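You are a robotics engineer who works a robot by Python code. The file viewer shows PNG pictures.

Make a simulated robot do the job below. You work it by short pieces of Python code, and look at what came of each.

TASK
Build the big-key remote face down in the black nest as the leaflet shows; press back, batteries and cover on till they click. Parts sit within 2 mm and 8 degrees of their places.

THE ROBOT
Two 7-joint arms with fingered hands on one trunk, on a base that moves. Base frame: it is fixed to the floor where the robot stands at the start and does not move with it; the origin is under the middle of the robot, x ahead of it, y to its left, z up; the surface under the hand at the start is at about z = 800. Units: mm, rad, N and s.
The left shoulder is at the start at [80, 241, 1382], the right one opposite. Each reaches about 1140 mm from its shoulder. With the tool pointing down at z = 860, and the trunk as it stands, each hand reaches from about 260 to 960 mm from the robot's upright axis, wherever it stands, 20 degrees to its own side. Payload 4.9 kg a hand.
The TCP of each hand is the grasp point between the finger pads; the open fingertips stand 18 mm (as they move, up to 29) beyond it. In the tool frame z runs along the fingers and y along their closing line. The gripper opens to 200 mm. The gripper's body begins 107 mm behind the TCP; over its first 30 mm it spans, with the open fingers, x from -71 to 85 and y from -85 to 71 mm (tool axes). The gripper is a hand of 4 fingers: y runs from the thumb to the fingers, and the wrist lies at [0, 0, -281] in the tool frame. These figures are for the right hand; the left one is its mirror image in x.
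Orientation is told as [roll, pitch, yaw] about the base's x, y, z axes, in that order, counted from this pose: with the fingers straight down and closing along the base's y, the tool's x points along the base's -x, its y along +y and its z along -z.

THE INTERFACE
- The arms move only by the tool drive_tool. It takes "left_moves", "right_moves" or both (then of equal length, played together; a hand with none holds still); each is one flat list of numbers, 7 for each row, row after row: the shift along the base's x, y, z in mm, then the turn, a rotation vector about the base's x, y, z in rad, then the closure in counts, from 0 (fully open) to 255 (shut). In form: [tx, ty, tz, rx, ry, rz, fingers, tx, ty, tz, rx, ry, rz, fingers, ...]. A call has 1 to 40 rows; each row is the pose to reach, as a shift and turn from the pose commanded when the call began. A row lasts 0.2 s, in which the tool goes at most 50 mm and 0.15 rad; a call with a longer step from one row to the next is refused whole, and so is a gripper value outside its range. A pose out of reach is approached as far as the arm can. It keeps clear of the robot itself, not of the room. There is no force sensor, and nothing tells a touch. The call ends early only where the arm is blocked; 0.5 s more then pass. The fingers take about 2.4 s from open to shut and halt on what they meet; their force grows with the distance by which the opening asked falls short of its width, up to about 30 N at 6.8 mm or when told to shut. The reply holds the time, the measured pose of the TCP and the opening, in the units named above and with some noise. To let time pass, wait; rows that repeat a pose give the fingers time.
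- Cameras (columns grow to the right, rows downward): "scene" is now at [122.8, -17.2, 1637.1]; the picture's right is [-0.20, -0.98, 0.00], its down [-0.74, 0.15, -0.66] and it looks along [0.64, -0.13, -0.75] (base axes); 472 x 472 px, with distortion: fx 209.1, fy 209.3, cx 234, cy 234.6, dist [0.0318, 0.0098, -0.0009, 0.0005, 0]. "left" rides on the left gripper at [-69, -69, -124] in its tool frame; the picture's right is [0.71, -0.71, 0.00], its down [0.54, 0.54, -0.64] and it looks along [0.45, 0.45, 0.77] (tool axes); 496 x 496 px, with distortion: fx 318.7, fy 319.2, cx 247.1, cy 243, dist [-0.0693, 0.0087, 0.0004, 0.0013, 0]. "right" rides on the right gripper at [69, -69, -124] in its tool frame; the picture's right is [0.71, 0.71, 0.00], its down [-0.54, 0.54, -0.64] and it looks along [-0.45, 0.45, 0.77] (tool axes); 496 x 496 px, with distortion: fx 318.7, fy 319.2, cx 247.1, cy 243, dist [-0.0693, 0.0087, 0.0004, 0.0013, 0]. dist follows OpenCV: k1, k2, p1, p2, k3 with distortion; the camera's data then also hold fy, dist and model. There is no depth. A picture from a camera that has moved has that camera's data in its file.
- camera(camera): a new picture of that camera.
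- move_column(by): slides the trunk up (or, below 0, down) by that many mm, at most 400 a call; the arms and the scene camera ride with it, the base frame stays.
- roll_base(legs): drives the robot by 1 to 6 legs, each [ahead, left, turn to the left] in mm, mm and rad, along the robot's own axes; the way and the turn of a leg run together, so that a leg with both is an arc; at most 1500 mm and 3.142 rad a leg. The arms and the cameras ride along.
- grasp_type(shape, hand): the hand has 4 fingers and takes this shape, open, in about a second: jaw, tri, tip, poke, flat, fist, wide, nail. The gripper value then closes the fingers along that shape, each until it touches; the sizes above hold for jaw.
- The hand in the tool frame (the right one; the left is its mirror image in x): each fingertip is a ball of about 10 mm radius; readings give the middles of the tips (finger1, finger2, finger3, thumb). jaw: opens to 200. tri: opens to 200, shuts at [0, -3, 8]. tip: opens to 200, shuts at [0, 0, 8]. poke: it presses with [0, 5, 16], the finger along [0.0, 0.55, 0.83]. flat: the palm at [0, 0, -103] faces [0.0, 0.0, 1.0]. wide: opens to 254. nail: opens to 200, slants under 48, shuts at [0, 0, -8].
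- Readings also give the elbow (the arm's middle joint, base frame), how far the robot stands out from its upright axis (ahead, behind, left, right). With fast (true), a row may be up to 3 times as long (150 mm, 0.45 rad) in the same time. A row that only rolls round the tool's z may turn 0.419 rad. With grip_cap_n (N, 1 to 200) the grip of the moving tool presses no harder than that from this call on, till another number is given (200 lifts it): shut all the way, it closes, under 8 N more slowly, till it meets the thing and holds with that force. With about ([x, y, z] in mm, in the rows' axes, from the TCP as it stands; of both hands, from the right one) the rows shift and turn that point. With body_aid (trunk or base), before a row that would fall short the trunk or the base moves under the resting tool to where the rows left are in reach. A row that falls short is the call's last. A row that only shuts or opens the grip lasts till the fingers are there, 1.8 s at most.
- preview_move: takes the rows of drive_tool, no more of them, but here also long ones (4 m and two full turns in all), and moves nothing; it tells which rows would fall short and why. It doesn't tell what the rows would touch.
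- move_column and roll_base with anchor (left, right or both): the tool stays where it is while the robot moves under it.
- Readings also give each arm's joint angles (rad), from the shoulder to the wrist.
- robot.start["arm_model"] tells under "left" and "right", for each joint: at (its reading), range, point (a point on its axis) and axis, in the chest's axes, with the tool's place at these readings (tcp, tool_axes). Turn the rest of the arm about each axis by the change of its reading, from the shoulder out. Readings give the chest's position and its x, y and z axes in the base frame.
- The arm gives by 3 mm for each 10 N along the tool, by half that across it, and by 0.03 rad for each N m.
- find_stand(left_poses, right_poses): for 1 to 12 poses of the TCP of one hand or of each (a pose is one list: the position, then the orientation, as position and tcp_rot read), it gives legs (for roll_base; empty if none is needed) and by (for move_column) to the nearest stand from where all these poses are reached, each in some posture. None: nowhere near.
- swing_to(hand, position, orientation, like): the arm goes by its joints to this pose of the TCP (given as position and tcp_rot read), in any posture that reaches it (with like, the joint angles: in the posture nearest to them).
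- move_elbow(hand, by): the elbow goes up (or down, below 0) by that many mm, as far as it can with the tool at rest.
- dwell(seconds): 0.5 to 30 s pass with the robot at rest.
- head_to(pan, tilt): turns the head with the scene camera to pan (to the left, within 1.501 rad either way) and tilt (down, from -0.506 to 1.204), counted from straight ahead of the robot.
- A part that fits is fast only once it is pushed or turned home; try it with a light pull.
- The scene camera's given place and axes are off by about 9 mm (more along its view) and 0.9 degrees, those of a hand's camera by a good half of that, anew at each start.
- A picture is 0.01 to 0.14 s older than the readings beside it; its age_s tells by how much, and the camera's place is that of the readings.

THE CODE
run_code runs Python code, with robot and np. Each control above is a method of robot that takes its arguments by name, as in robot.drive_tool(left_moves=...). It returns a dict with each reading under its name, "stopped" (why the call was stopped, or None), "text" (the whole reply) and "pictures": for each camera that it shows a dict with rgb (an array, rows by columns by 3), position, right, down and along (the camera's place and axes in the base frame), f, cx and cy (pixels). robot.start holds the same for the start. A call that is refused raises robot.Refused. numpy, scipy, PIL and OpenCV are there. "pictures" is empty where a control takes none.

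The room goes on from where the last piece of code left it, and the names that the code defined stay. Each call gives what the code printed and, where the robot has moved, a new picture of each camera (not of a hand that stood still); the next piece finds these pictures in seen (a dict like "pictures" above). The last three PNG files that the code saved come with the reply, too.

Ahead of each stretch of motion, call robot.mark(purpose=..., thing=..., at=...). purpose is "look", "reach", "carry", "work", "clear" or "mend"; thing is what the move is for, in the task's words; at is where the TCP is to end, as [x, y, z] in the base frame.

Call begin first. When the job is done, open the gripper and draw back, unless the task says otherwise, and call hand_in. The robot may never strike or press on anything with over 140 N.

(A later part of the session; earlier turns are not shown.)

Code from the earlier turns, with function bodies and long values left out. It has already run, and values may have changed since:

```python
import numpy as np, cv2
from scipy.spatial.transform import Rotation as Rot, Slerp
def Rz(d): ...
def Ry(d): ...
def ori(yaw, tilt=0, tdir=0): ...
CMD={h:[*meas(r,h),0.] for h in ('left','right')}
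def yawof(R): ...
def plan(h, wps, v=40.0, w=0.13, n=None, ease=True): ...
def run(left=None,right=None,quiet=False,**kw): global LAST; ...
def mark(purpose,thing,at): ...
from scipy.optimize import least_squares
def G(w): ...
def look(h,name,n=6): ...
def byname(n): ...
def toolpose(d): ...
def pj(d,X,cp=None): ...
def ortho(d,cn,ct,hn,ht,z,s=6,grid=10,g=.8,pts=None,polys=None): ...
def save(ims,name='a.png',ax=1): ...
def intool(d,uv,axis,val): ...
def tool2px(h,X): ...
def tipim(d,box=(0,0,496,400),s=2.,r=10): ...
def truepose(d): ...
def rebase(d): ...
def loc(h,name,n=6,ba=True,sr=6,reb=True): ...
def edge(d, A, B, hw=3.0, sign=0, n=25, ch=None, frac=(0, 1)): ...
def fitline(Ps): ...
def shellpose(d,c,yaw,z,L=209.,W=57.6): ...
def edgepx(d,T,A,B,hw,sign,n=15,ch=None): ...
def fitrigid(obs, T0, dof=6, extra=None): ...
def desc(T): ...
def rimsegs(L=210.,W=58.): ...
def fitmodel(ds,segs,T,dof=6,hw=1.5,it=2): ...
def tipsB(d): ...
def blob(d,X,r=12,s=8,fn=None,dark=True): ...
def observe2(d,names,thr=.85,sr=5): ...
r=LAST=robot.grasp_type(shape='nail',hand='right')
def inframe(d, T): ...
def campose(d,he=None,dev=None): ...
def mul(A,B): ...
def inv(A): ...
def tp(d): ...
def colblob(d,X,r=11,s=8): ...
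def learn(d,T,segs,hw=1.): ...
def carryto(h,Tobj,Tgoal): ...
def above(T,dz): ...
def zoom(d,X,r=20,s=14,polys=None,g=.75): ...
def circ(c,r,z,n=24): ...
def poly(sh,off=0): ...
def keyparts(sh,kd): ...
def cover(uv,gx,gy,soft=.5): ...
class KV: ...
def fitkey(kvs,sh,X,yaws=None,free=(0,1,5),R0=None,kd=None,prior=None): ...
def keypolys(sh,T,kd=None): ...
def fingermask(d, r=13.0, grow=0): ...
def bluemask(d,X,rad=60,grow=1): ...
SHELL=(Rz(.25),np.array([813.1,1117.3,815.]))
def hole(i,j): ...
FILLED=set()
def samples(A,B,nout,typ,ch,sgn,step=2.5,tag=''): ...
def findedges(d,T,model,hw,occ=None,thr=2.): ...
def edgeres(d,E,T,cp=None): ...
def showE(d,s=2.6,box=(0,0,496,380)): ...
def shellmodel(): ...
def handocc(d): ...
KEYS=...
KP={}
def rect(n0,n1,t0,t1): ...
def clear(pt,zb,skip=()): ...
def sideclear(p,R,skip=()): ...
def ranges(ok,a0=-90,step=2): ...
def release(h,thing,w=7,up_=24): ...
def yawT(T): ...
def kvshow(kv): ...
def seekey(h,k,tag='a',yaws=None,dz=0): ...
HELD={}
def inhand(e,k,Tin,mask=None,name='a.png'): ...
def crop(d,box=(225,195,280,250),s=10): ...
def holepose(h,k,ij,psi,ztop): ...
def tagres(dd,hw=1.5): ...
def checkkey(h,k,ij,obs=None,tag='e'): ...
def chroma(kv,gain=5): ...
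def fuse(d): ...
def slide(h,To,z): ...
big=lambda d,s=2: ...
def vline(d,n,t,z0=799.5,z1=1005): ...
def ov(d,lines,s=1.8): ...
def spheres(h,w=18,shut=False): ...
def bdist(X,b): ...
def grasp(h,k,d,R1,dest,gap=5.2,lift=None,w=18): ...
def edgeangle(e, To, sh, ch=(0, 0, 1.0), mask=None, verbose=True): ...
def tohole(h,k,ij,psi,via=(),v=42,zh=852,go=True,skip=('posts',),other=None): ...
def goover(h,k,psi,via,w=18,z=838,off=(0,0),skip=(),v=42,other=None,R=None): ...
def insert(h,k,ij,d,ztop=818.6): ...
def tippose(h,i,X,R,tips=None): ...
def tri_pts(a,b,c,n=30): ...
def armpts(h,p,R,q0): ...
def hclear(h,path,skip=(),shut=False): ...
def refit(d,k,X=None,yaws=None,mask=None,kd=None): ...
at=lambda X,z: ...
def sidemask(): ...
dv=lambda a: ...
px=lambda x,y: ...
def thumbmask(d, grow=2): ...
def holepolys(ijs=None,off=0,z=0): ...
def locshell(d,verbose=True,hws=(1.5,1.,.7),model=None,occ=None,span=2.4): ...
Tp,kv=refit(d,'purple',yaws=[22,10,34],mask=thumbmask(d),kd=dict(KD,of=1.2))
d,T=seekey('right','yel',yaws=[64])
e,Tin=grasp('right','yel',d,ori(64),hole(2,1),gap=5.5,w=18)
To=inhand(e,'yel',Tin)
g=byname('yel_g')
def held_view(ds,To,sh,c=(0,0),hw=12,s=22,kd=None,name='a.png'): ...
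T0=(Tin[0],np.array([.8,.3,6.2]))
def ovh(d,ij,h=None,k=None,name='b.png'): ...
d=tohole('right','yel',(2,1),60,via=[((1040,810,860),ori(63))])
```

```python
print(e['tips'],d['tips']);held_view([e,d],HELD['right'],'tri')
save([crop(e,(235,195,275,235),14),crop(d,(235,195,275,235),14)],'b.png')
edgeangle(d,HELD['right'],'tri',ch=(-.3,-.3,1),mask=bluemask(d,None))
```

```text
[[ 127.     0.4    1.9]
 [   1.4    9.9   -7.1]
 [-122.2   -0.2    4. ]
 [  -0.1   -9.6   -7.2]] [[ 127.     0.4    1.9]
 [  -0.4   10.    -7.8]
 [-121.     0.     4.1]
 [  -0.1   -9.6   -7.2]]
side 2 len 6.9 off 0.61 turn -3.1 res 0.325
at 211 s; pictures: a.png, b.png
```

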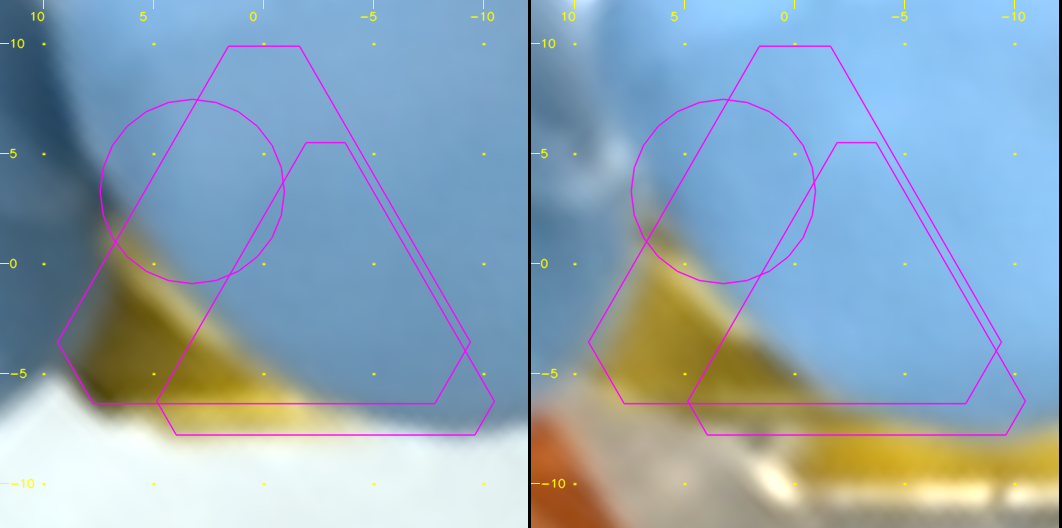

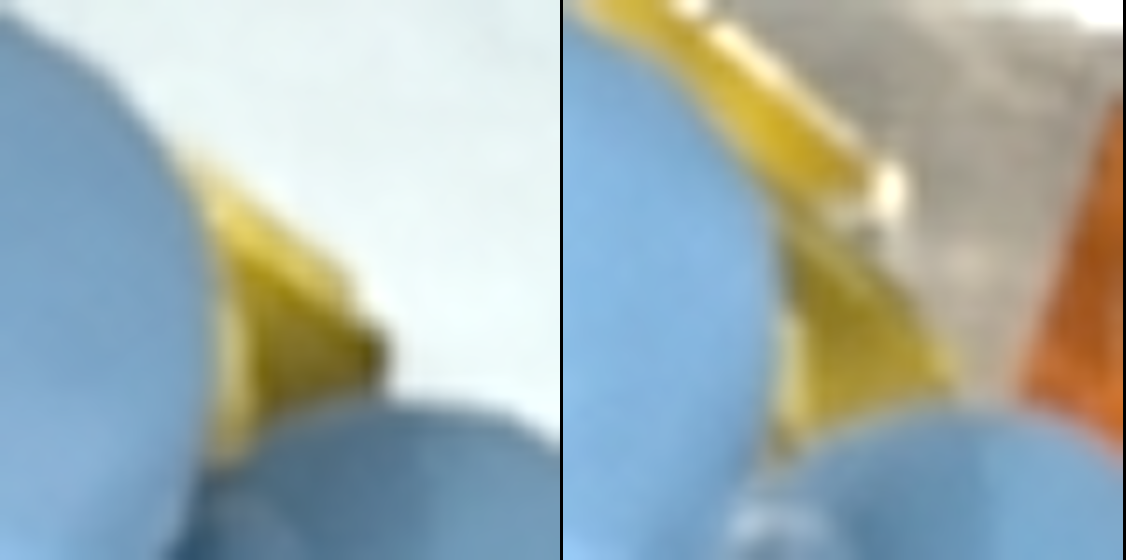

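```python
d2=look('right','yel_c2',24);d2['dev']=d['dev'].copy();d2.update({k:d[k] for k in ('position','right','down','along')})
def chan(x,f):
    y=dict(x);im=np.asarray(x['rgb'],np.float32);c=f(im);y['rgb']=np.repeat(c[...,None],3,2);return y
fy=lambda im:np.clip(((im[...,0]+im[...,1])/2-im[...,2])/(im.sum(2)/3+5)*200+30,0,255)
fl=lambda im:im[...,0]*1.5
Hh=HELD['right'];H2=(Hh[0]@Rz(-8),Hh[1]+[-.6,0,0])
ims=[]
for x,To_ in ((chan(e,fy),Hh),(chan(d2,fy),H2),(chan(d2,fl),H2)):
    Tk=mul(tp(x),To_);ims.append(ortho(inframe(x,Tk),-3,2,10,11,0,26,5,g=1,polys=keypolys('tri',(np.eye(3),np.zeros(3)))))
save(ims,'a.png')
print(np.asarray(d2['rgb'])[206:226,246:268,0].round().astype(int))
print(np.asarray(d2['rgb'])[206:226,246:268,2].round().astype(int))
```

```text
[[31 37 43 49 52 51 50 47 45 46 48 52 54 43 38 38 39 40 41 42 41 40]
 [29 32 36 41 46 49 49 47 45 43 47 63 74 53 38 38 38 39 40 42 42 41]
 [28 30 34 36 39 43 46 47 46 45 48 68 82 60 40 38 38 39 40 41 42 42]
 [29 30 32 35 36 38 42 46 49 49 53 68 77 58 42 39 40 41 41 42 42 42]
 [29 30 32 35 37 37 38 43 49 50 50 58 65 53 43 41 41 42 43 43 42 42]
 [30 30 31 34 35 37 39 40 42 41 37 42 54 51 45 43 43 45 45 44 43 43]
 [30 30 32 33 31 33 39 40 39 37 36 41 50 51 48 46 47 49 49 47 46 44]
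 [30 31 32 33 30 29 34 39 40 38 37 42 50 51 49 48 51 53 53 50 48 46]
 [30 31 32 32 30 27 31 35 39 40 37 36 44 49 49 48 50 52 52 49 48 47]
 [30 31 32 33 31 28 30 32 34 39 40 35 36 42 46 46 47 49 49 47 46 47]
 [30 31 32 34 34 31 31 32 33 35 37 37 35 36 42 45 46 47 47 46 45 46]
 [30 30 31 34 39 39 34 33 32 33 34 36 36 36 41 46 47 47 46 45 46 47]
 [29 29 30 34 43 48 40 34 33 34 35 37 38 38 41 46 47 46 45 44 46 49]
 [29 29 29 32 42 49 41 35 35 36 36 38 39 40 42 46 48 47 45 45 47 50]
 [28 28 29 32 41 50 43 37 37 38 38 39 40 42 42 48 51 48 46 46 48 50]
 [28 28 28 32 42 51 46 40 39 40 40 40 41 42 42 46 50 48 46 46 48 50]
 [28 27 28 32 44 53 48 42 41 41 41 40 40 41 40 40 42 46 46 46 48 47]
 [27 27 27 33 45 54 49 42 42 41 40 40 39 38 38 37 37 42 44 44 44 43]
 [26 26 27 32 42 51 48 41 41 39 39 38 37 35 33 31 31 33 34 35 37 38]
 [26 25 27 30 36 44 45 40 38 38 36 33 31 29 27 26 26 26 26 28 30 32]]
[[45 35 23 15  9  6  5  6  9 16 25 34 40 33 30 32 33 33 34 35 33 32]
 [50 42 30 19 12  9  8  8  9 12 20 41 56 41 30 31 31 32 33 34 34 33]
 [54 49 40 26 15 11 12 14 16 18 24 46 64 47 31 31 32 33 33 33 34 34]
 [57 53 47 36 21 13 14 21 26 29 34 50 61 45 33 32 33 34 34 34 34 34]
 [59 56 51 41 27 16 14 22 31 35 36 44 52 42 35 34 34 35 35 34 34 34]
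 [60 57 53 44 28 18 16 18 24 27 26 32 44 42 37 35 35 37 36 35 34 34]
 [61 59 55 46 28 16 15 16 17 20 23 31 41 43 39 38 39 40 39 38 37 35]
 [61 60 57 47 30 14 10 13 15 16 19 28 39 42 40 40 41 43 42 39 38 37]
 [61 61 58 49 31 14  8  8 11 14 14 18 29 37 39 39 40 42 42 39 38 38]
 [62 61 59 50 34 15  8  6  6 11 13 12 17 27 34 36 37 39 38 37 36 36]
 [61 61 58 51 37 18  8  5  5  6  9 10 12 18 28 34 36 38 37 36 35 35]
 [61 60 57 51 41 24 10  5  4  5  5  7  9 13 23 32 36 37 37 36 36 34]
 [60 59 56 50 43 31 13  6  5  5  6  7  8 10 18 27 33 35 34 35 35 34]
 [59 58 55 48 40 31 14  6  6  6  6  6  7  9 13 22 29 33 34 34 34 32]
 [59 58 54 46 39 31 14  6  6  6  6  7  8  8 10 18 28 32 33 34 32 28]
 [58 57 52 45 38 30 15  7  7  7  7  7  9  9 10 16 25 30 33 33 32 25]
 [57 55 50 43 37 29 16  8  8  8  9 10 11 13 14 17 23 32 36 35 32 24]
 [56 54 48 40 34 28 16  9 10 11 13 16 19 22 25 26 29 37 40 39 36 28]
 [55 52 46 37 29 25 18 13 16 19 24 28 31 33 35 35 36 39 41 41 40 38]
 [54 51 44 34 23 22 23 23 28 32 36 38 39 40 41 41 41 41 42 44 45 46]]
at 211 s; pictures: a.png
```

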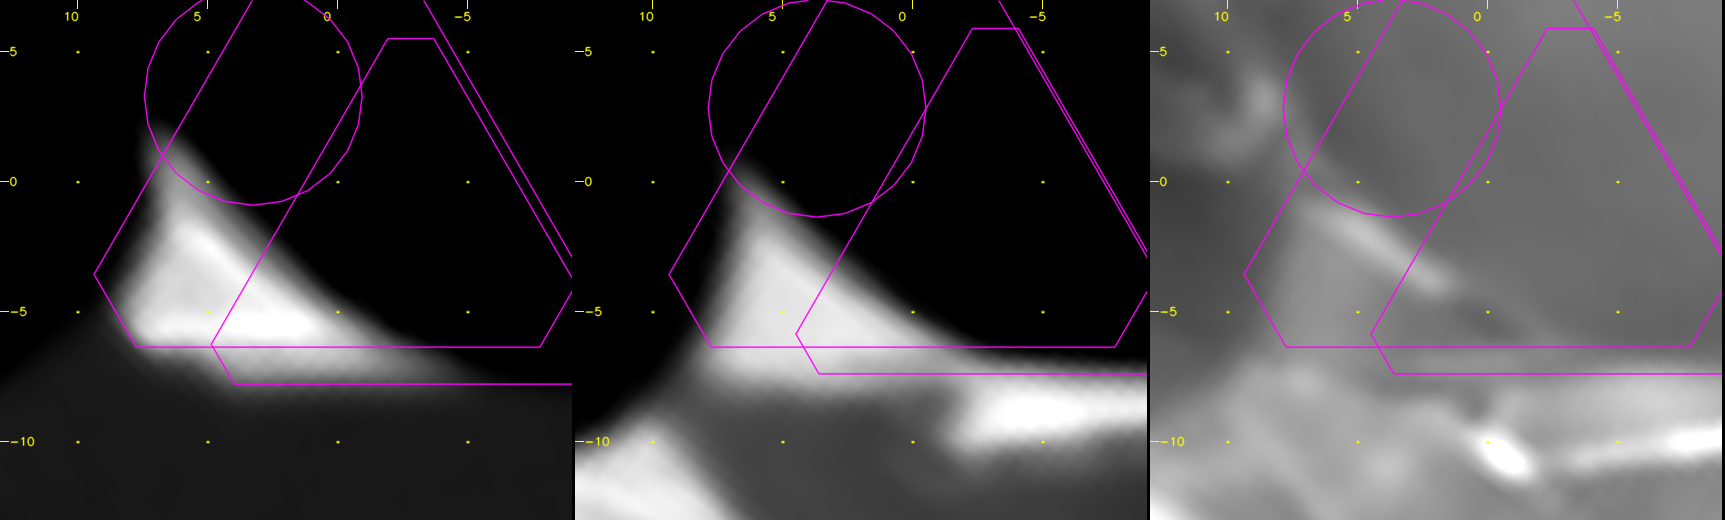

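```python
HELD['right']=(Hh[0]@Rz(-7.5),Hh[1]+[-.15,0,-.1])
def insert(h,k,ij,d,ztop=818.6):
    rebase(d);p,R=holepose(h,k,ij,yawof(CMD[h][1]),ztop);p0=CMD[h][0];ax=np.array([0,0,1.]);D=(p0-p)[2]
    sl=Slerp([0,1],Rot.from_matrix(np.array([CMD[h][1],R])));big_=Rot.from_matrix(R@CMD[h][1].T).magnitude()>.04
    st=[(.95,.6),(.88,1),(.75,1),(.55,1),(.3,1),(.1,1),(-.02,1),(-.02,1)] if big_ else [(s,1) for s in (.85,.6,.33,.1,-.02,-.02)]
    run(**{h:[(p+ax*D*s,sl(u).as_matrix(),G(0)) for s,u in st]})
    e=look(h,k+'_d');locshell(e);Tk=mul(tp(e),HELD[h]);print('key',desc(Tk),'off',(Tk[1]-hole(*ij)),LAST[h+'_fingertips'])
    bx=(222,190,272,240)
    save([crop(byname(k+'_b'),bx),crop(d,bx),crop(e,bx)],'a.png');ovh(e,ij,h,k);return e
e=insert('right','yel',(2,1),d,ztop=819)
```

```text
rebase right [ 847.37 1106.38  833.07] shift [-0.61  0.34  0.88] [ 0.06  0.07 -0.09]
right pos [ 848.15 1104.26  827.4 ] err [ 0.38 -1.67  1.96] rerr [ 0.1   0.38 -0.09] yaw 67.2 w 0.9 q [ 0.21  1.28 -1.92  1.76  1.22 -1.32 -1.09] elb [ 840.  711. 1238.]
t 212.7 stopped None {"right joints allow a turn about the tool's z of": [4.712, -1.92]}
yel_d edges 122 good 113 med px 0.12 corr [-0.12  0.69  1.58  0.02  0.03 -0.08]
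key pos [ 847.45 1104.65  821.83] roll 0.35 pitch 0.15 yaw 60.11 off [-0.21 -0.3   6.83] [[127.0, 0.4, 1.9], [-0.4, 10.0, -7.8], [-121.0, 0.0, 4.1], [-0.1, -9.6, -7.2]]
at 213 s; pictures: scene, right, a.png, b.png
```

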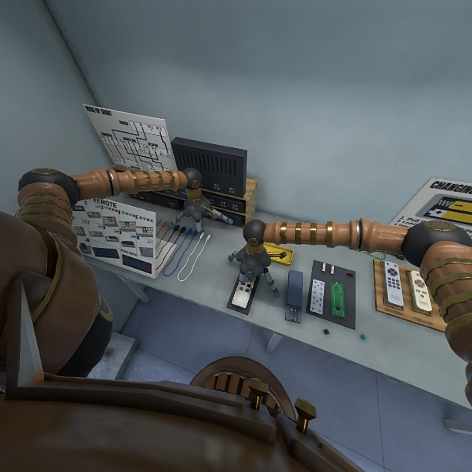

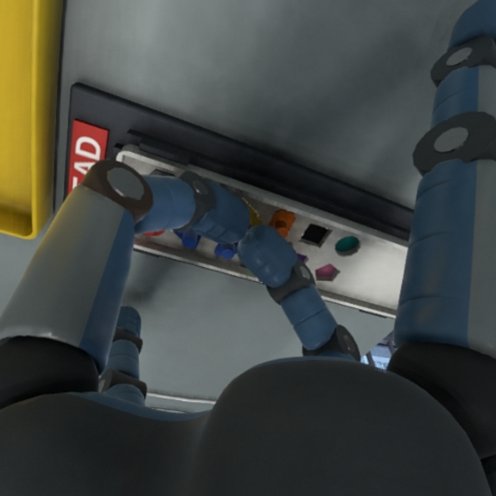

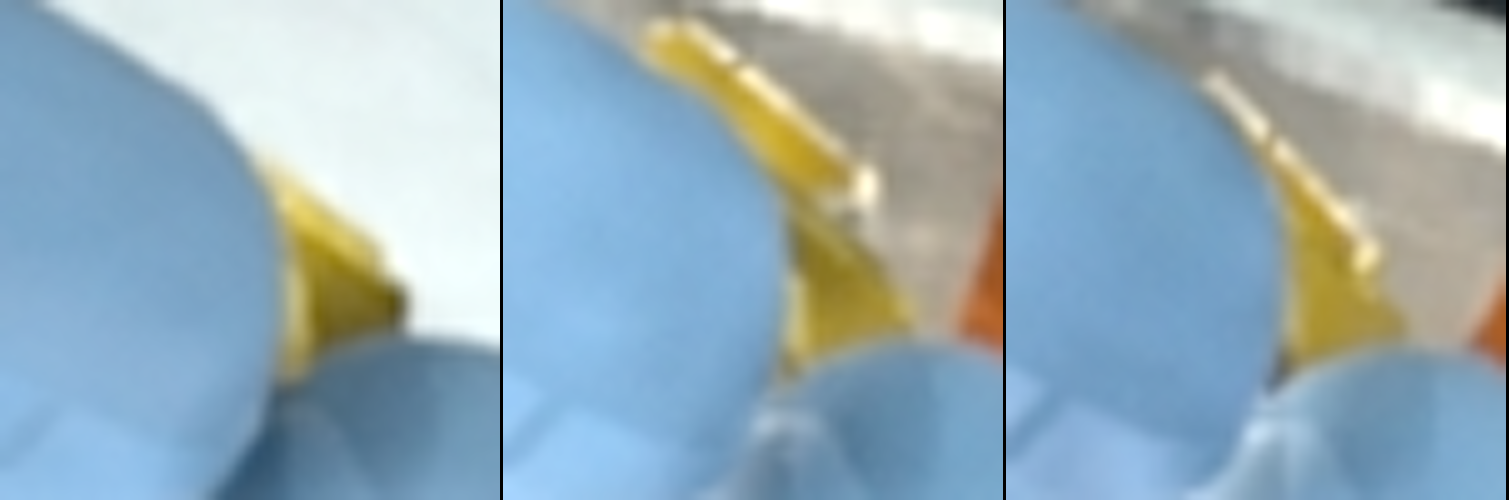

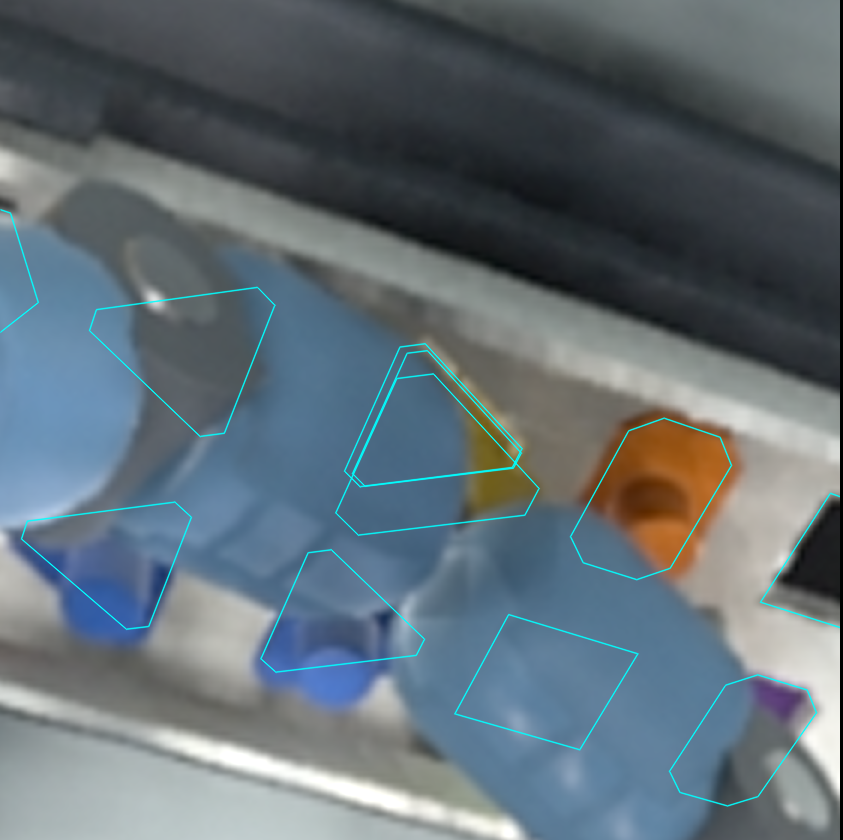

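```python
CMD['right'][0]=CMD['right'][0].copy()
release('right','yellow key',up_=26);d=checkkey('right','yel',(2,1));rebase(d);ovh(d,(2,1))
```

```text
yel_e edges 149 good 142 med px 0.12 corr [ 0.1   0.21 -0.66  0.03  0.1   0.  ]
rebase right [ 847.84 1105.98  850.06] shift [ 0.07  0.05 -1.38] [-0.01  0.24 -0.11]
at 215 s; pictures: scene, right, a.png, b.png
```

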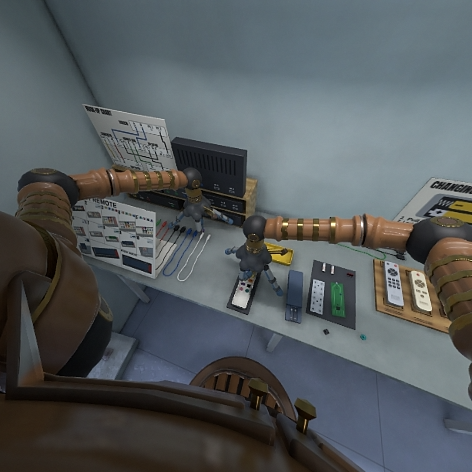

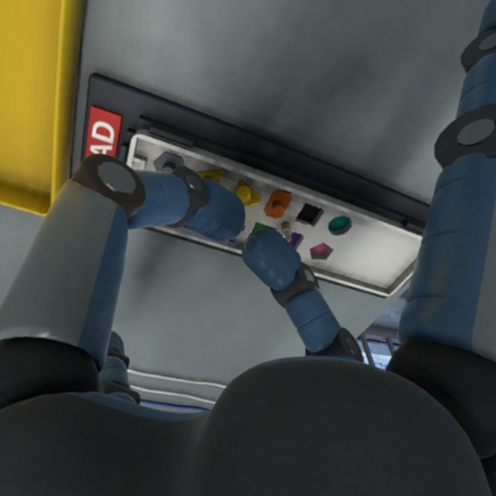

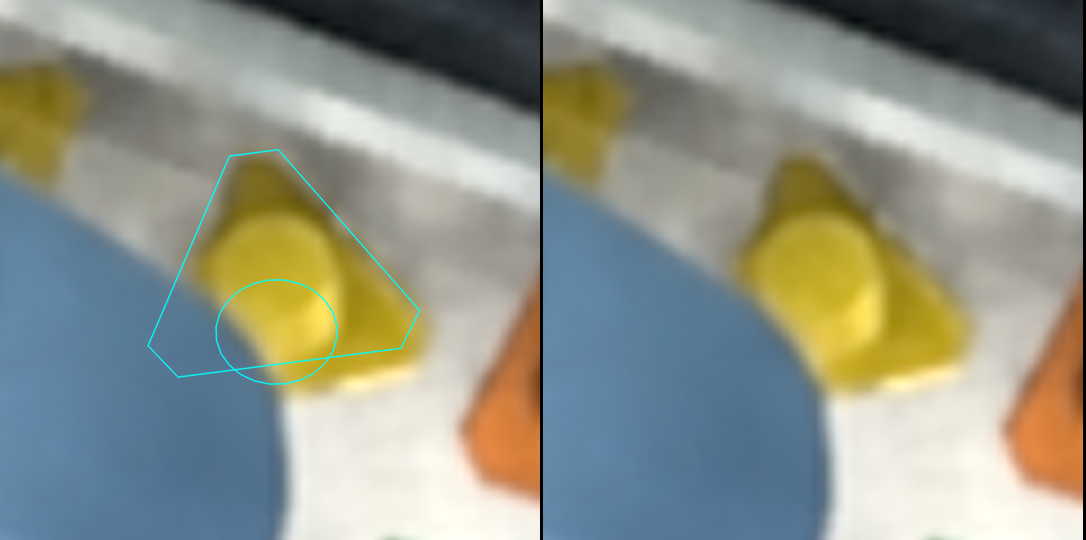

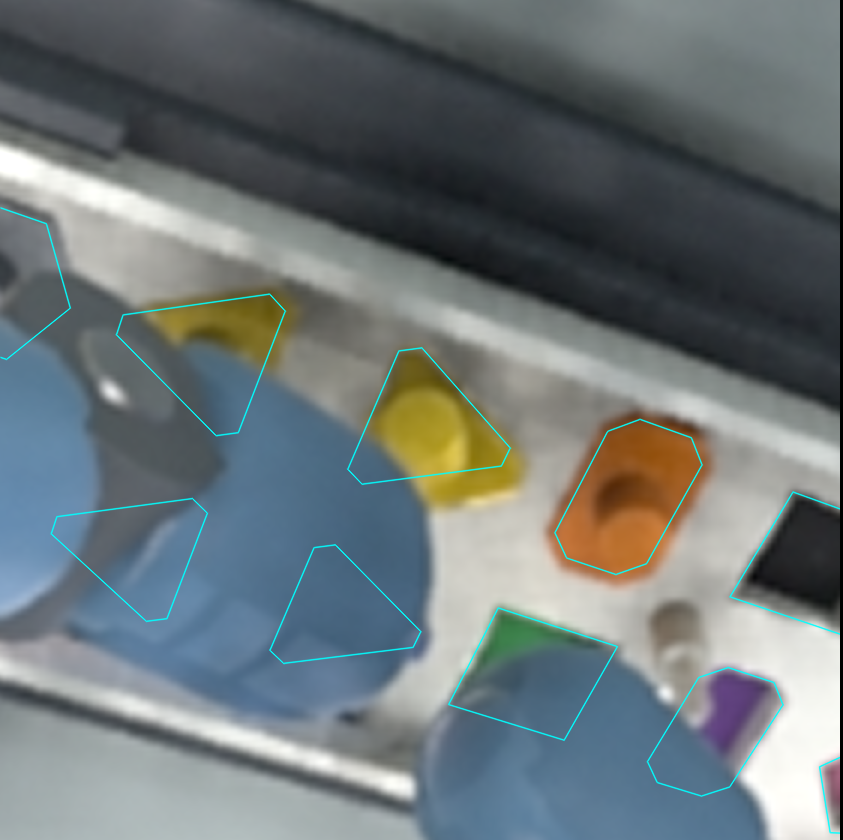

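```python
FILLED.discard((2,1))
d2=look('right','yel_e2',24);d2['dev']=d['dev'].copy();d2.update({k:d[k] for k in ('position','right','down','along')})
c=campose(d2)[0];H=hole(2,1);print('cam dir',c-H,np.degrees(np.arctan2(*(c-H)[1::-1])))
m=np.maximum(bluemask(d2,None),fingermask(d2,10));best=[]
for ang in (35,48,60):
  for az in (-100,-120):
    R0=Rz(az)@Ry(ang)@Rz(-az)@Rz(60.25);X0=H+[0,0,3]+2*dv(az)
    kv=KV(d2,X0,1-m);T_,e_=fitkey([kv],'tri',X0,R0=R0,free=(0,1,3,4,5));zz=T_[0][:,2]
    print(ang,az,desc(T_),'rms %.1f'%e_,'tilt %.0f az %.0f'%(np.degrees(np.arccos(zz[2])),np.degrees(np.arctan2(zz[1],zz[0]))),T_[1]-H);best.append((e_,T_,kv))
e_,Tc,kv=min(best,key=lambda x:x[0])
save([zoom(d2,H,26,12,keypolys('tri',Tc)),zoom(d2,H,26,12,holepolys([(2,1)])),kvshow(kv)],'a.png')
lp=look('left','l_yel_e',12);fuse(lp);print(pj(lp,H))
```

```text
cam dir [ 37.95 -91.11 170.5 ] -67.38876325751403
35 -100 pos [ 847.29 1104.95  818.  ] roll 22.46 pitch -25.35 yaw 59.61 rms 14.9 tilt 33 az -76 [-0.36  0.    3.  ]
35 -120 pos [ 845.9  1104.58  818.  ] roll 0.43 pitch -23.61 yaw 57.92 rms 14.5 tilt 24 az -121 [-1.76 -0.38  3.  ]
48 -100 pos [ 846.08 1104.12  818.  ] roll 14.24 pitch -43.88 yaw 53.30 rms 15.1 tilt 46 az -107 [-1.58 -0.83  3.  ]
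48 -120 pos [ 845.51 1103.53  818.  ] roll 8.15 pitch -46.46 yaw 48.94 rms 14.6 tilt 47 az -120 [-2.15 -1.42  3.  ]
60 -100 pos [ 845.96 1102.24  818.  ] roll 53.45 pitch -66.55 yaw 16.85 rms 14.9 tilt 76 az -107 [-1.69 -2.71  3.  ]
60 -120 pos [ 845.54 1103.38  818.  ] roll 10.12 pitch -48.80 yaw 47.96 rms 14.6 tilt 50 az -119 [-2.12 -1.57  3.  ]
[-3028.58 22351.92]
at 215 s; pictures: a.png
```

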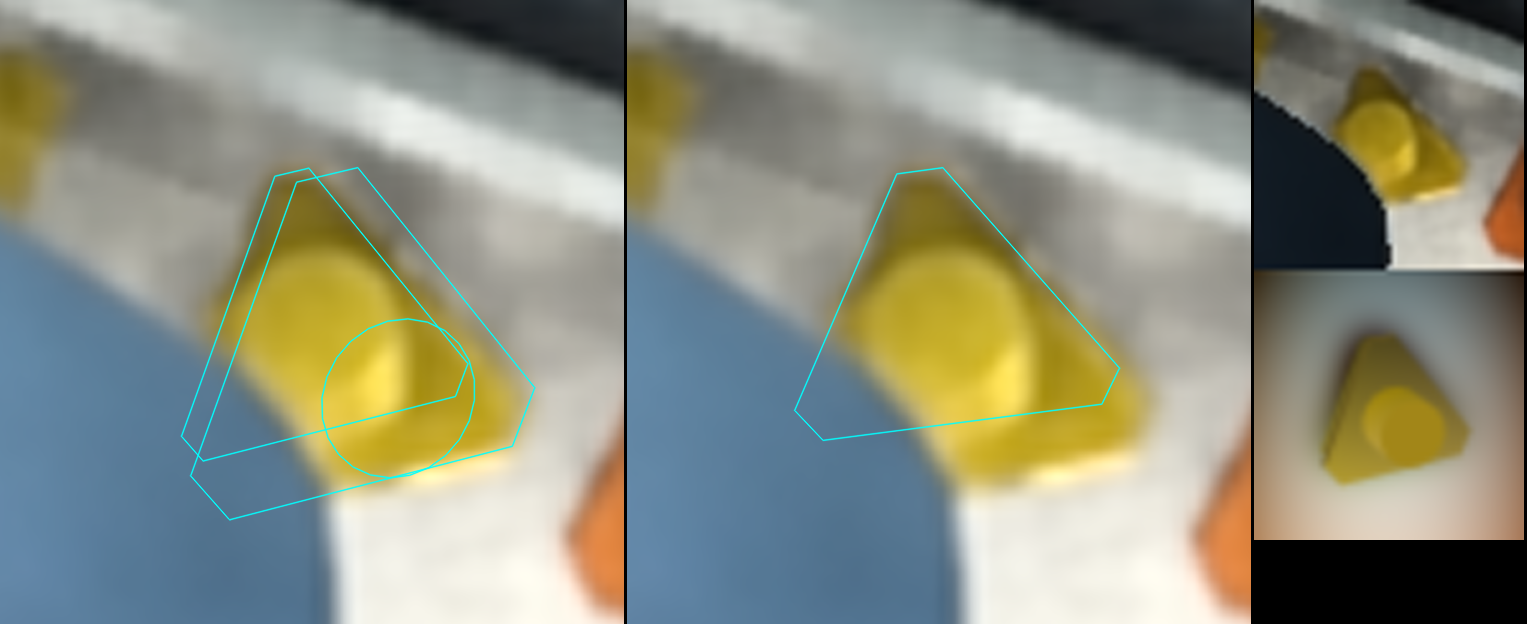

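```python
u0=pj(d2,H);x0,y0=int(u0[0])-26,int(u0[1])-26;px=lambda x,y:np.array([x0+(x+.5)/12-.5,y0+(y+.5)/12-.5])
Pp=poly('tri',.8)@Rz(180)[:2,:2].T;print(Pp.round(1))
ia=np.argmin(np.linalg.norm(Pp-[-9.9,-1.7],axis=1));ib=np.argmin(np.linalg.norm(Pp-[-9.9,1.7],axis=1))
nb=lambda i,j:[k for k in ((i-1)%6,(i+1)%6) if k!=j][0]
def lres(A,B,q_):
    v=(B-A)/np.linalg.norm(B-A);return (q_-A)[0]*v[1]-(q_-A)[1]*v[0]
def keyT(x): return Rot.from_rotvec(x[3:]).as_matrix()@SHELL[0],H+x[:3]
def rs(x,z):
    T_=keyT(x);P_=lambda p,zz=0:pj(d2,T_[0]@[p[0],p[1],zz]+T_[1])
    return np.r_[P_((0,0),6.4)-px(313,322),(P_(Pp[ia])-px(519,400))*.6,(P_(Pp[ib])-px(507,452))*.6,lres(P_(Pp[ib]),P_(Pp[nb(ib,ia)]),px(340,488)),lres(P_(Pp[ia]),P_(Pp[nb(ia,ib)]),px(410,270))*.6,(x[2]-z)*5]
ims=[]
for z in (2,4,6):
    s=least_squares(rs,np.r_[0,0,z,Rot.from_matrix(Rz(-60)@Ry(55)@Rz(60)).as_rotvec()],args=(z,));T_=keyT(s.x);zz=T_[0][:,2]
    print(z,s.x[:3],'tilt %.0f az %.0f'%(np.degrees(np.arccos(zz[2])),np.degrees(np.arctan2(zz[1],zz[0]))),'cost %.2f'%s.cost,np.degrees(s.x[3:]))
    Tc=(T_[0]@Rz(180),T_[1]);kp=keypolys('tri',Tc);print('flange',(kp[0]-H).round(1).tolist());print('cap',(kp[2]-H).round(1).tolist(),'stem top',T_[0]@[0,0,6.4]+s.x[:3])
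    if z==4: Tcock=Tc
save([zoom(d2,H,26,12,keypolys('tri',Tcock)),zoom(d2,H,26,12,g=1.2)],'a.png')
```

```text
[[-9.9 -1.6]
 [ 3.5 -9.4]
 [ 6.3 -7.8]
 [ 6.4  7.8]
 [ 3.6  9.4]
 [-9.9  1.6]]
2 [-0.97  0.87  2.  ] tilt 52 az -58 cost 0.09 [45.44 26.09  4.33]
flange [[-10.1, -2.6, 4.5], [1.3, -4.9, -5.9], [4.0, -3.1, -5.8], [5.5, 7.8, 5.2], [3.2, 8.3, 7.3], [-9.7, -0.3, 6.7]]
cap [[-11.4, 2.2, 0.8], [-1.1, 0.1, -8.6], [0.4, 1.1, -8.5], [1.8, 11.1, 1.4], [0.5, 11.4, 2.7], [-11.3, 3.5, 2.1]] stem top [ 1.73 -3.42  5.91]
4 [-0.32 -0.25  4.  ] tilt 51 az -60 cost 0.09 [45.04 24.12  4.03]
flange [[-9.5, -3.6, 6.2], [2.1, -6.1, -3.8], [4.8, -4.4, -3.6], [6.2, 6.6, 7.3], [3.8, 7.2, 9.4], [-9.2, -1.3, 8.5]]
cap [[-10.7, 1.2, 2.5], [-0.1, -1.1, -6.6], [1.4, -0.1, -6.5], [2.7, 9.9, 3.4], [1.3, 10.2, 4.6], [-10.6, 2.5, 3.8]] stem top [ 2.2  -4.55  8.02]
6 [ 0.32 -1.37  6.  ] tilt 50 az -61 cost 0.10 [44.66 22.28  3.75]
flange [[-9.0, -4.5, 8.0], [2.9, -7.3, -1.7], [5.6, -5.6, -1.4], [6.8, 5.4, 9.4], [4.4, 6.0, 11.4], [-8.7, -2.2, 10.2]]
cap [[-10.0, 0.2, 4.2], [0.8, -2.3, -4.6], [2.3, -1.3, -4.4], [3.5, 8.7, 5.4], [2.1, 9.1, 6.6], [-9.9, 1.6, 5.5]] stem top [ 2.66 -5.67 10.12]
at 215 s; pictures: a.png
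```

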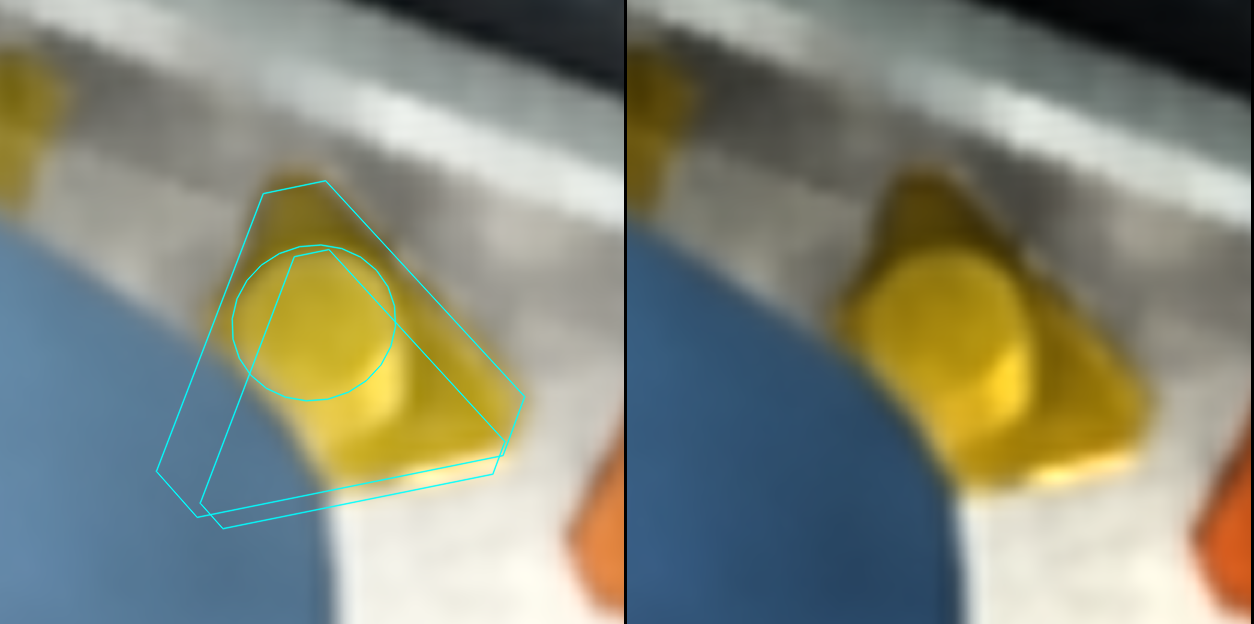

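```python
Xs=H+[2.3,-4.2,0];Rm=ori(132.5,1.5,42.5);print(Rm)
mark('mend','yellow key',Xs+[0,0,8.6])
pl=plan('right',[(Xs+[-3,3,33],Rm,G(12))],v=40,w=.14)
print(hclear('right',pl));run(right=pl+pl[-1:],grip_cap_n=10)
d3=look('right','yel_m0',16);locshell(d3)
save([zoom(d3,H,26,12,keypolys('tri',Tcock)),zoom(d3,H,26,12,holepolys([(2,1)]))],'a.png')
```

```text
[[ 0.68 -0.74  0.02]
 [-0.74 -0.68  0.02]
 [ 0.   -0.03 -1.  ]]
{'posts': (14.4, 9), 'tray': (28.4, 9)}
right pos [ 847.35 1102.41  849.1 ] err [ 0.4  -1.34  1.1 ] rerr [-0.09 -0.07  0.16] yaw 132.7 w 10.5 q [ 0.19  1.41 -2.    1.83  1.26 -1.19 -2.15] elb [ 855.  714. 1291.]
t 217.2 stopped None {"right joints allow a turn about the tool's z of": [5.76, -0.873]}
yel_m0 edges 154 good 140 med px 0.12 corr [-0.59  1.17 -0.56  0.01  0.01  0.02]
at 217 s; pictures: scene, right, a.png
```

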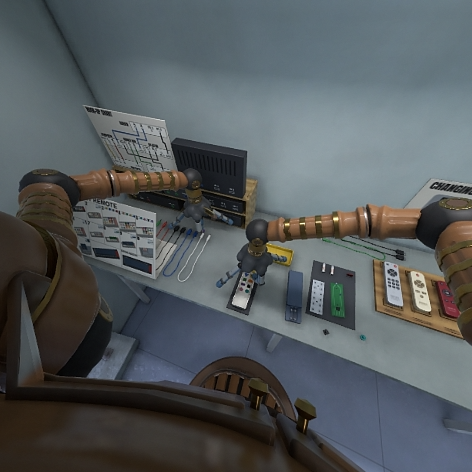

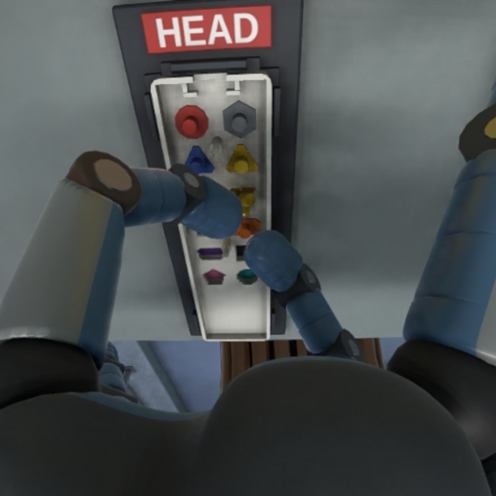

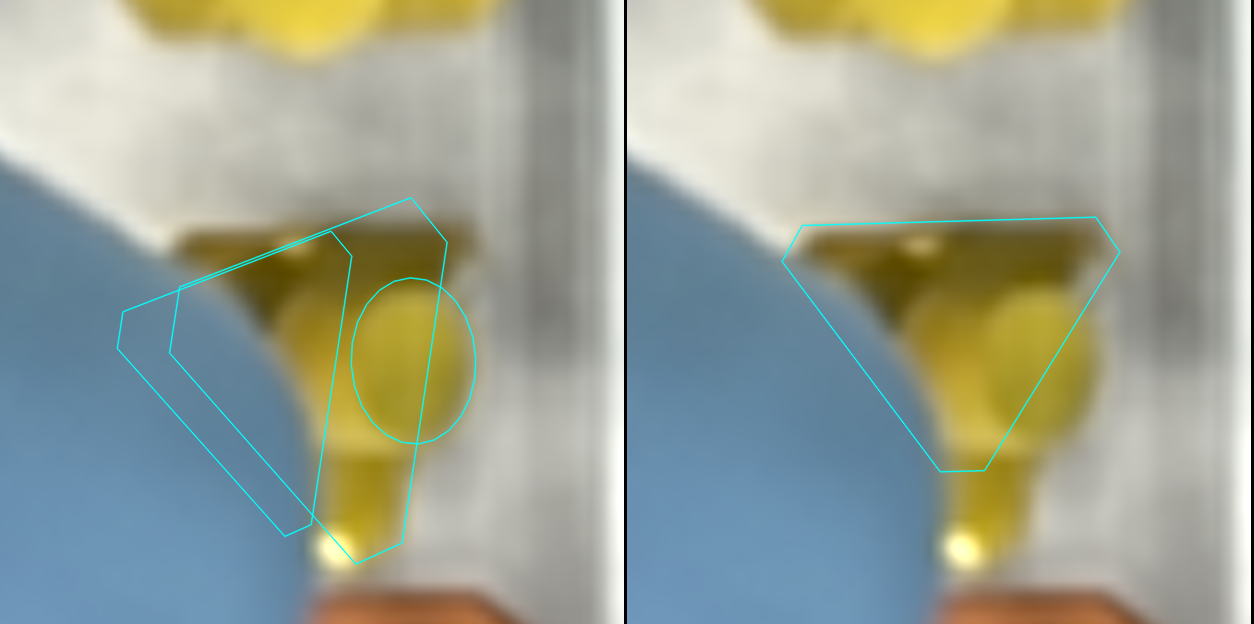

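```python
rebase(d3);pg=H+[2.0,-3.9,8.3];p0=CMD['right'][0]
path=[(pg+(p0-pg)*[1-u_,1-u_,s_],Rm,G(12)) for s_,u_ in ((.78,.6),(.52,1),(.28,1),(.11,1),(.02,1),(0,1))]
run(right=path,grip_cap_n=5);m1=look('right','yel_m1');locshell(m1);print(tp(m1)[1]-pg,m1['tips'][[1,3]])
save([zoom(m1,H,30,10,keypolys('tri',Tcock))],'a.png')
```

```text
rebase right [ 847.22 1104.2   847.52] shift [ 0.26  0.45 -0.48] [-0.01 -0.05  0.31]
right pos [ 849.82 1098.22  824.3 ] err [ 0.16 -2.83  1.  ] rerr [-0.01  0.01  0.1 ] yaw 132.6 w 10.6 q [ 0.19  1.39 -2.03  1.8   1.24 -1.16 -2.16] elb [ 851.  715. 1280.]
t 218.5 stopped None {"right joints allow a turn about the tool's z of": [5.934, -0.873]}
yel_m1 edges 171 good 154 med px 0.14 corr [-0.27  1.09  0.07 -0.02 -0.03 -0.  ]
[-0.2  -0.71  0.74] [[ -0.3  15.2  -7.7]
 [  0.6 -14.1  -8.6]]
at 219 s; pictures: scene, right, a.png
```

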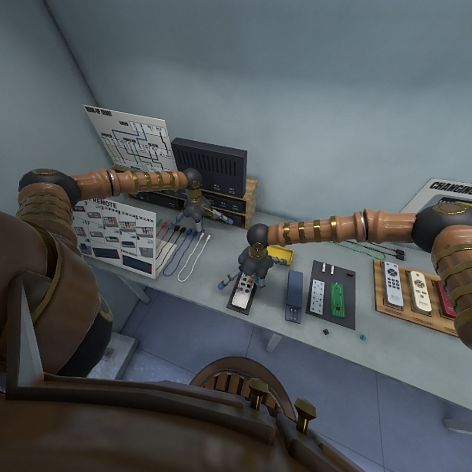

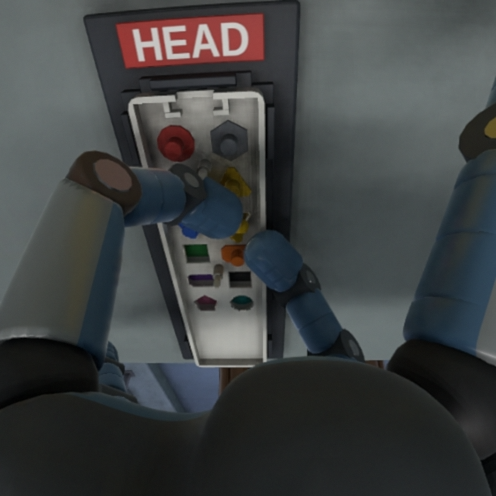

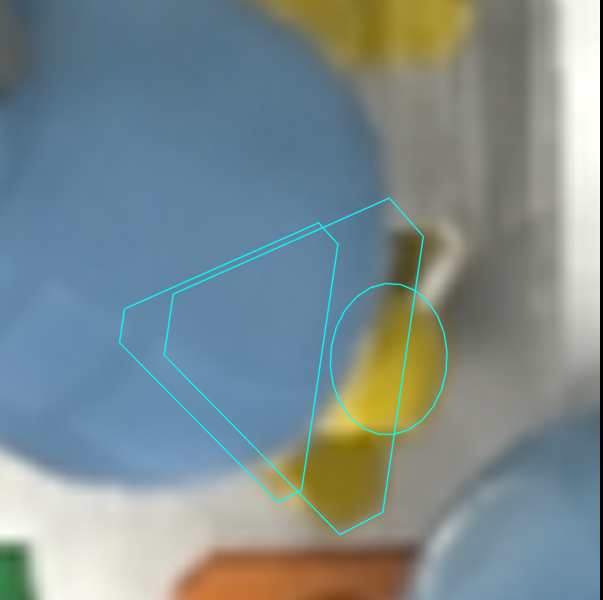

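```python
pg2=pg+[0,.4,-.2]
run(right=[(pg2,Rm,G(12)),(pg2,Rm,G(0)),(pg2,Rm,G(0))],grip_cap_n=5,quiet=True);m2=look('right','yel_m2');locshell(m2);print(tp(m2)[1]-pg,m2['tips'][[1,3]],m2['w'])
save([zoom(m2,H,30,10,keypolys('tri',Tcock))],'a.png')
```

```text
yel_m2 edges 166 good 150 med px 0.13 corr [ 0.25  1.63 -0.02 -0.01 -0.05 -0.01]
[-0.01 -0.17  0.19] [[  0.    9.7  -7.3]
 [  0.  -10.4  -6.9]] 1.0
at 220 s; pictures: scene, right, a.png
```

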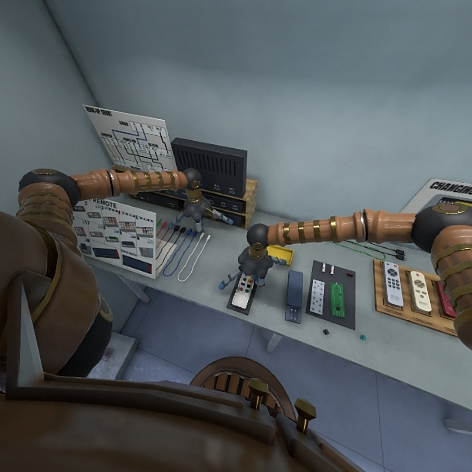

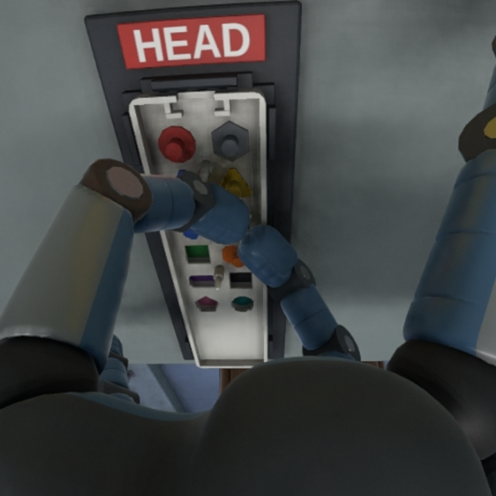

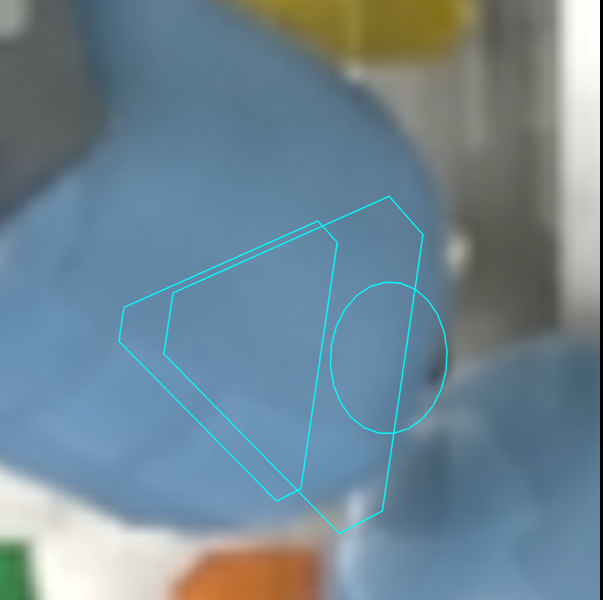

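```python
run(right=[(pg2+[0,0,z],Rm,G(0)) for z in (2,6,12,19,24,26)]);m3=look('right','yel_m3',12);locshell(m3);print(m3['tips'],m3['w'])
Tin=mul(inv(tp(m2)),Tcock);print(Tin[1])
save([zoom(m3,H+[0,0,12],36,8,keypolys('tri',mul(tp(m3),Tin))),zoom(m3,H+[0,0,12],36,8,holepolys())],'a.png')
```

```text
right pos [ 849.74 1099.72  850.4 ] err [ 0.08 -1.74  1.3 ] rerr [-0.01  0.01  0.1 ] yaw 132.6 w 0.1 q [ 0.2   1.42 -2.    1.83  1.26 -1.19 -2.16] elb [ 855.  710. 1292.]
t 221.2 stopped None {"right joints allow a turn about the tool's z of": [5.76, -0.873]}
yel_m3 edges 182 good 162 med px 0.12 corr [-0.12  0.82 -0.75 -0.02 -0.04  0.04]
[[ 121.     0.     4.5]
 [   0.     9.5   -6.7]
 [-121.8    0.3    4. ]
 [   0.   -10.4   -6.9]] 0.1
[-4.38 -0.77  4.51]
at 221 s; pictures: scene, right, a.png
```

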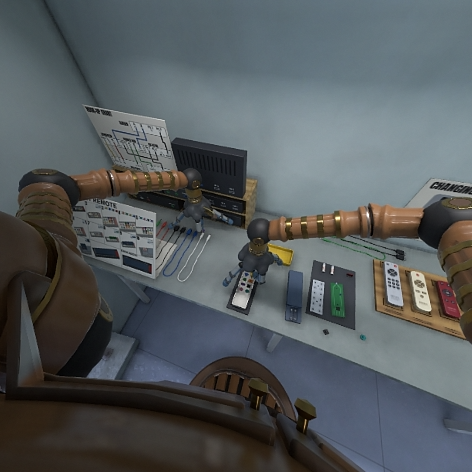

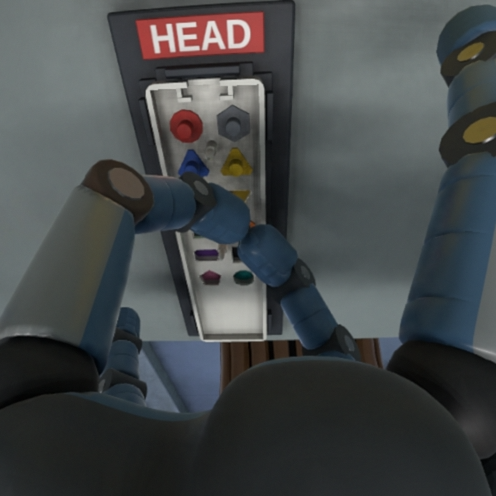

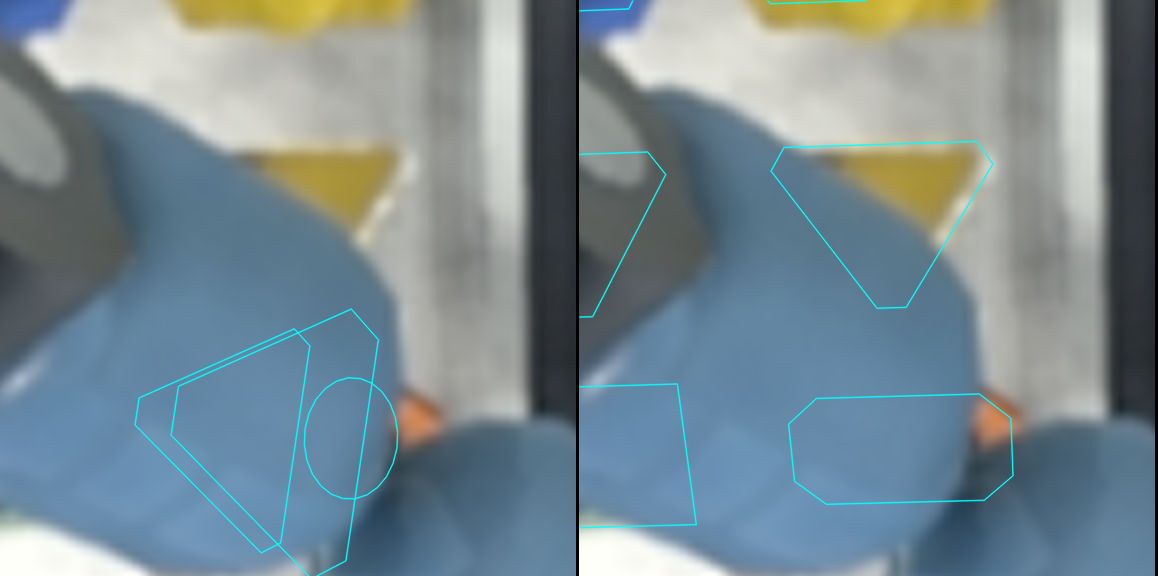

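```python
rebase(m3);Rs_=ori(132.5,10,312.5)
pts=np.vstack(keypolys('tri',Tin))@Rs_.T;low=pts[pts[:,2].argmin()];zz=Rs_@Tin[0][:,2];print(low,np.degrees(np.arccos(zz[2])))
Xd=SHELL[0]@[-72,-2,0]+SHELL[1];pd=np.array([Xd[0],Xd[1],815-low[2]+.8]);print(pd)
mark('mend','yellow key',pd)
pl=plan('right',[((820,1104,856),ori(132.5,3,312.5),G(0)),(pd+[8,-1,20],Rs_,G(0)),(pd+[0,0,5],Rs_,G(0))],v=30)
print(hclear('right',pl),[ (Rs_@[x,0,z]+pd).round(0) for x,z in ((-121,3.5),(-146,-13),(121,3.5))])
run(right=pl+pl[-1:]);m4=look('right','yel_m4',12);locshell(m4)
save([zoom(m4,mul(tp(m4),Tin)[1],36,8,keypolys('tri',mul(tp(m4),Tin))),zoom(m4,H,50,6,holepolys())],'a.png')
```

```text
rebase right [ 849.67 1100.97  848.93] shift [ 0.02 -0.48 -0.17] [-0.06 -0.03  0.12]
[ -0.63   0.75 -15.47] 41.04928588135202
[ 741.11 1114.99  831.27]
{'tray': (32.2, 0), 'posts': (19.4, 0)} [array([ 661., 1202.,  807.]), array([ 642., 1223.,  819.]), array([ 822., 1027.,  849.])]
right pos [ 739.16 1111.93  838.8 ] err [-1.95 -3.06  2.53] rerr [ 0.23  0.13 -0.4 ] yaw 132.1 w 0.1 q [ 0.    1.4  -2.07  1.96  1.15 -1.36 -1.78] elb [ 855.  796. 1284.]
t 222.8 stopped None {"right joints allow a turn about the tool's z of": [5.236, -1.222]}
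yel_m4 edges 87 good 85 med px 0.09 corr [ 1.24  1.44 -1.07 -0.01 -0.05  0.05]
at 223 s; pictures: scene, right, a.png
```

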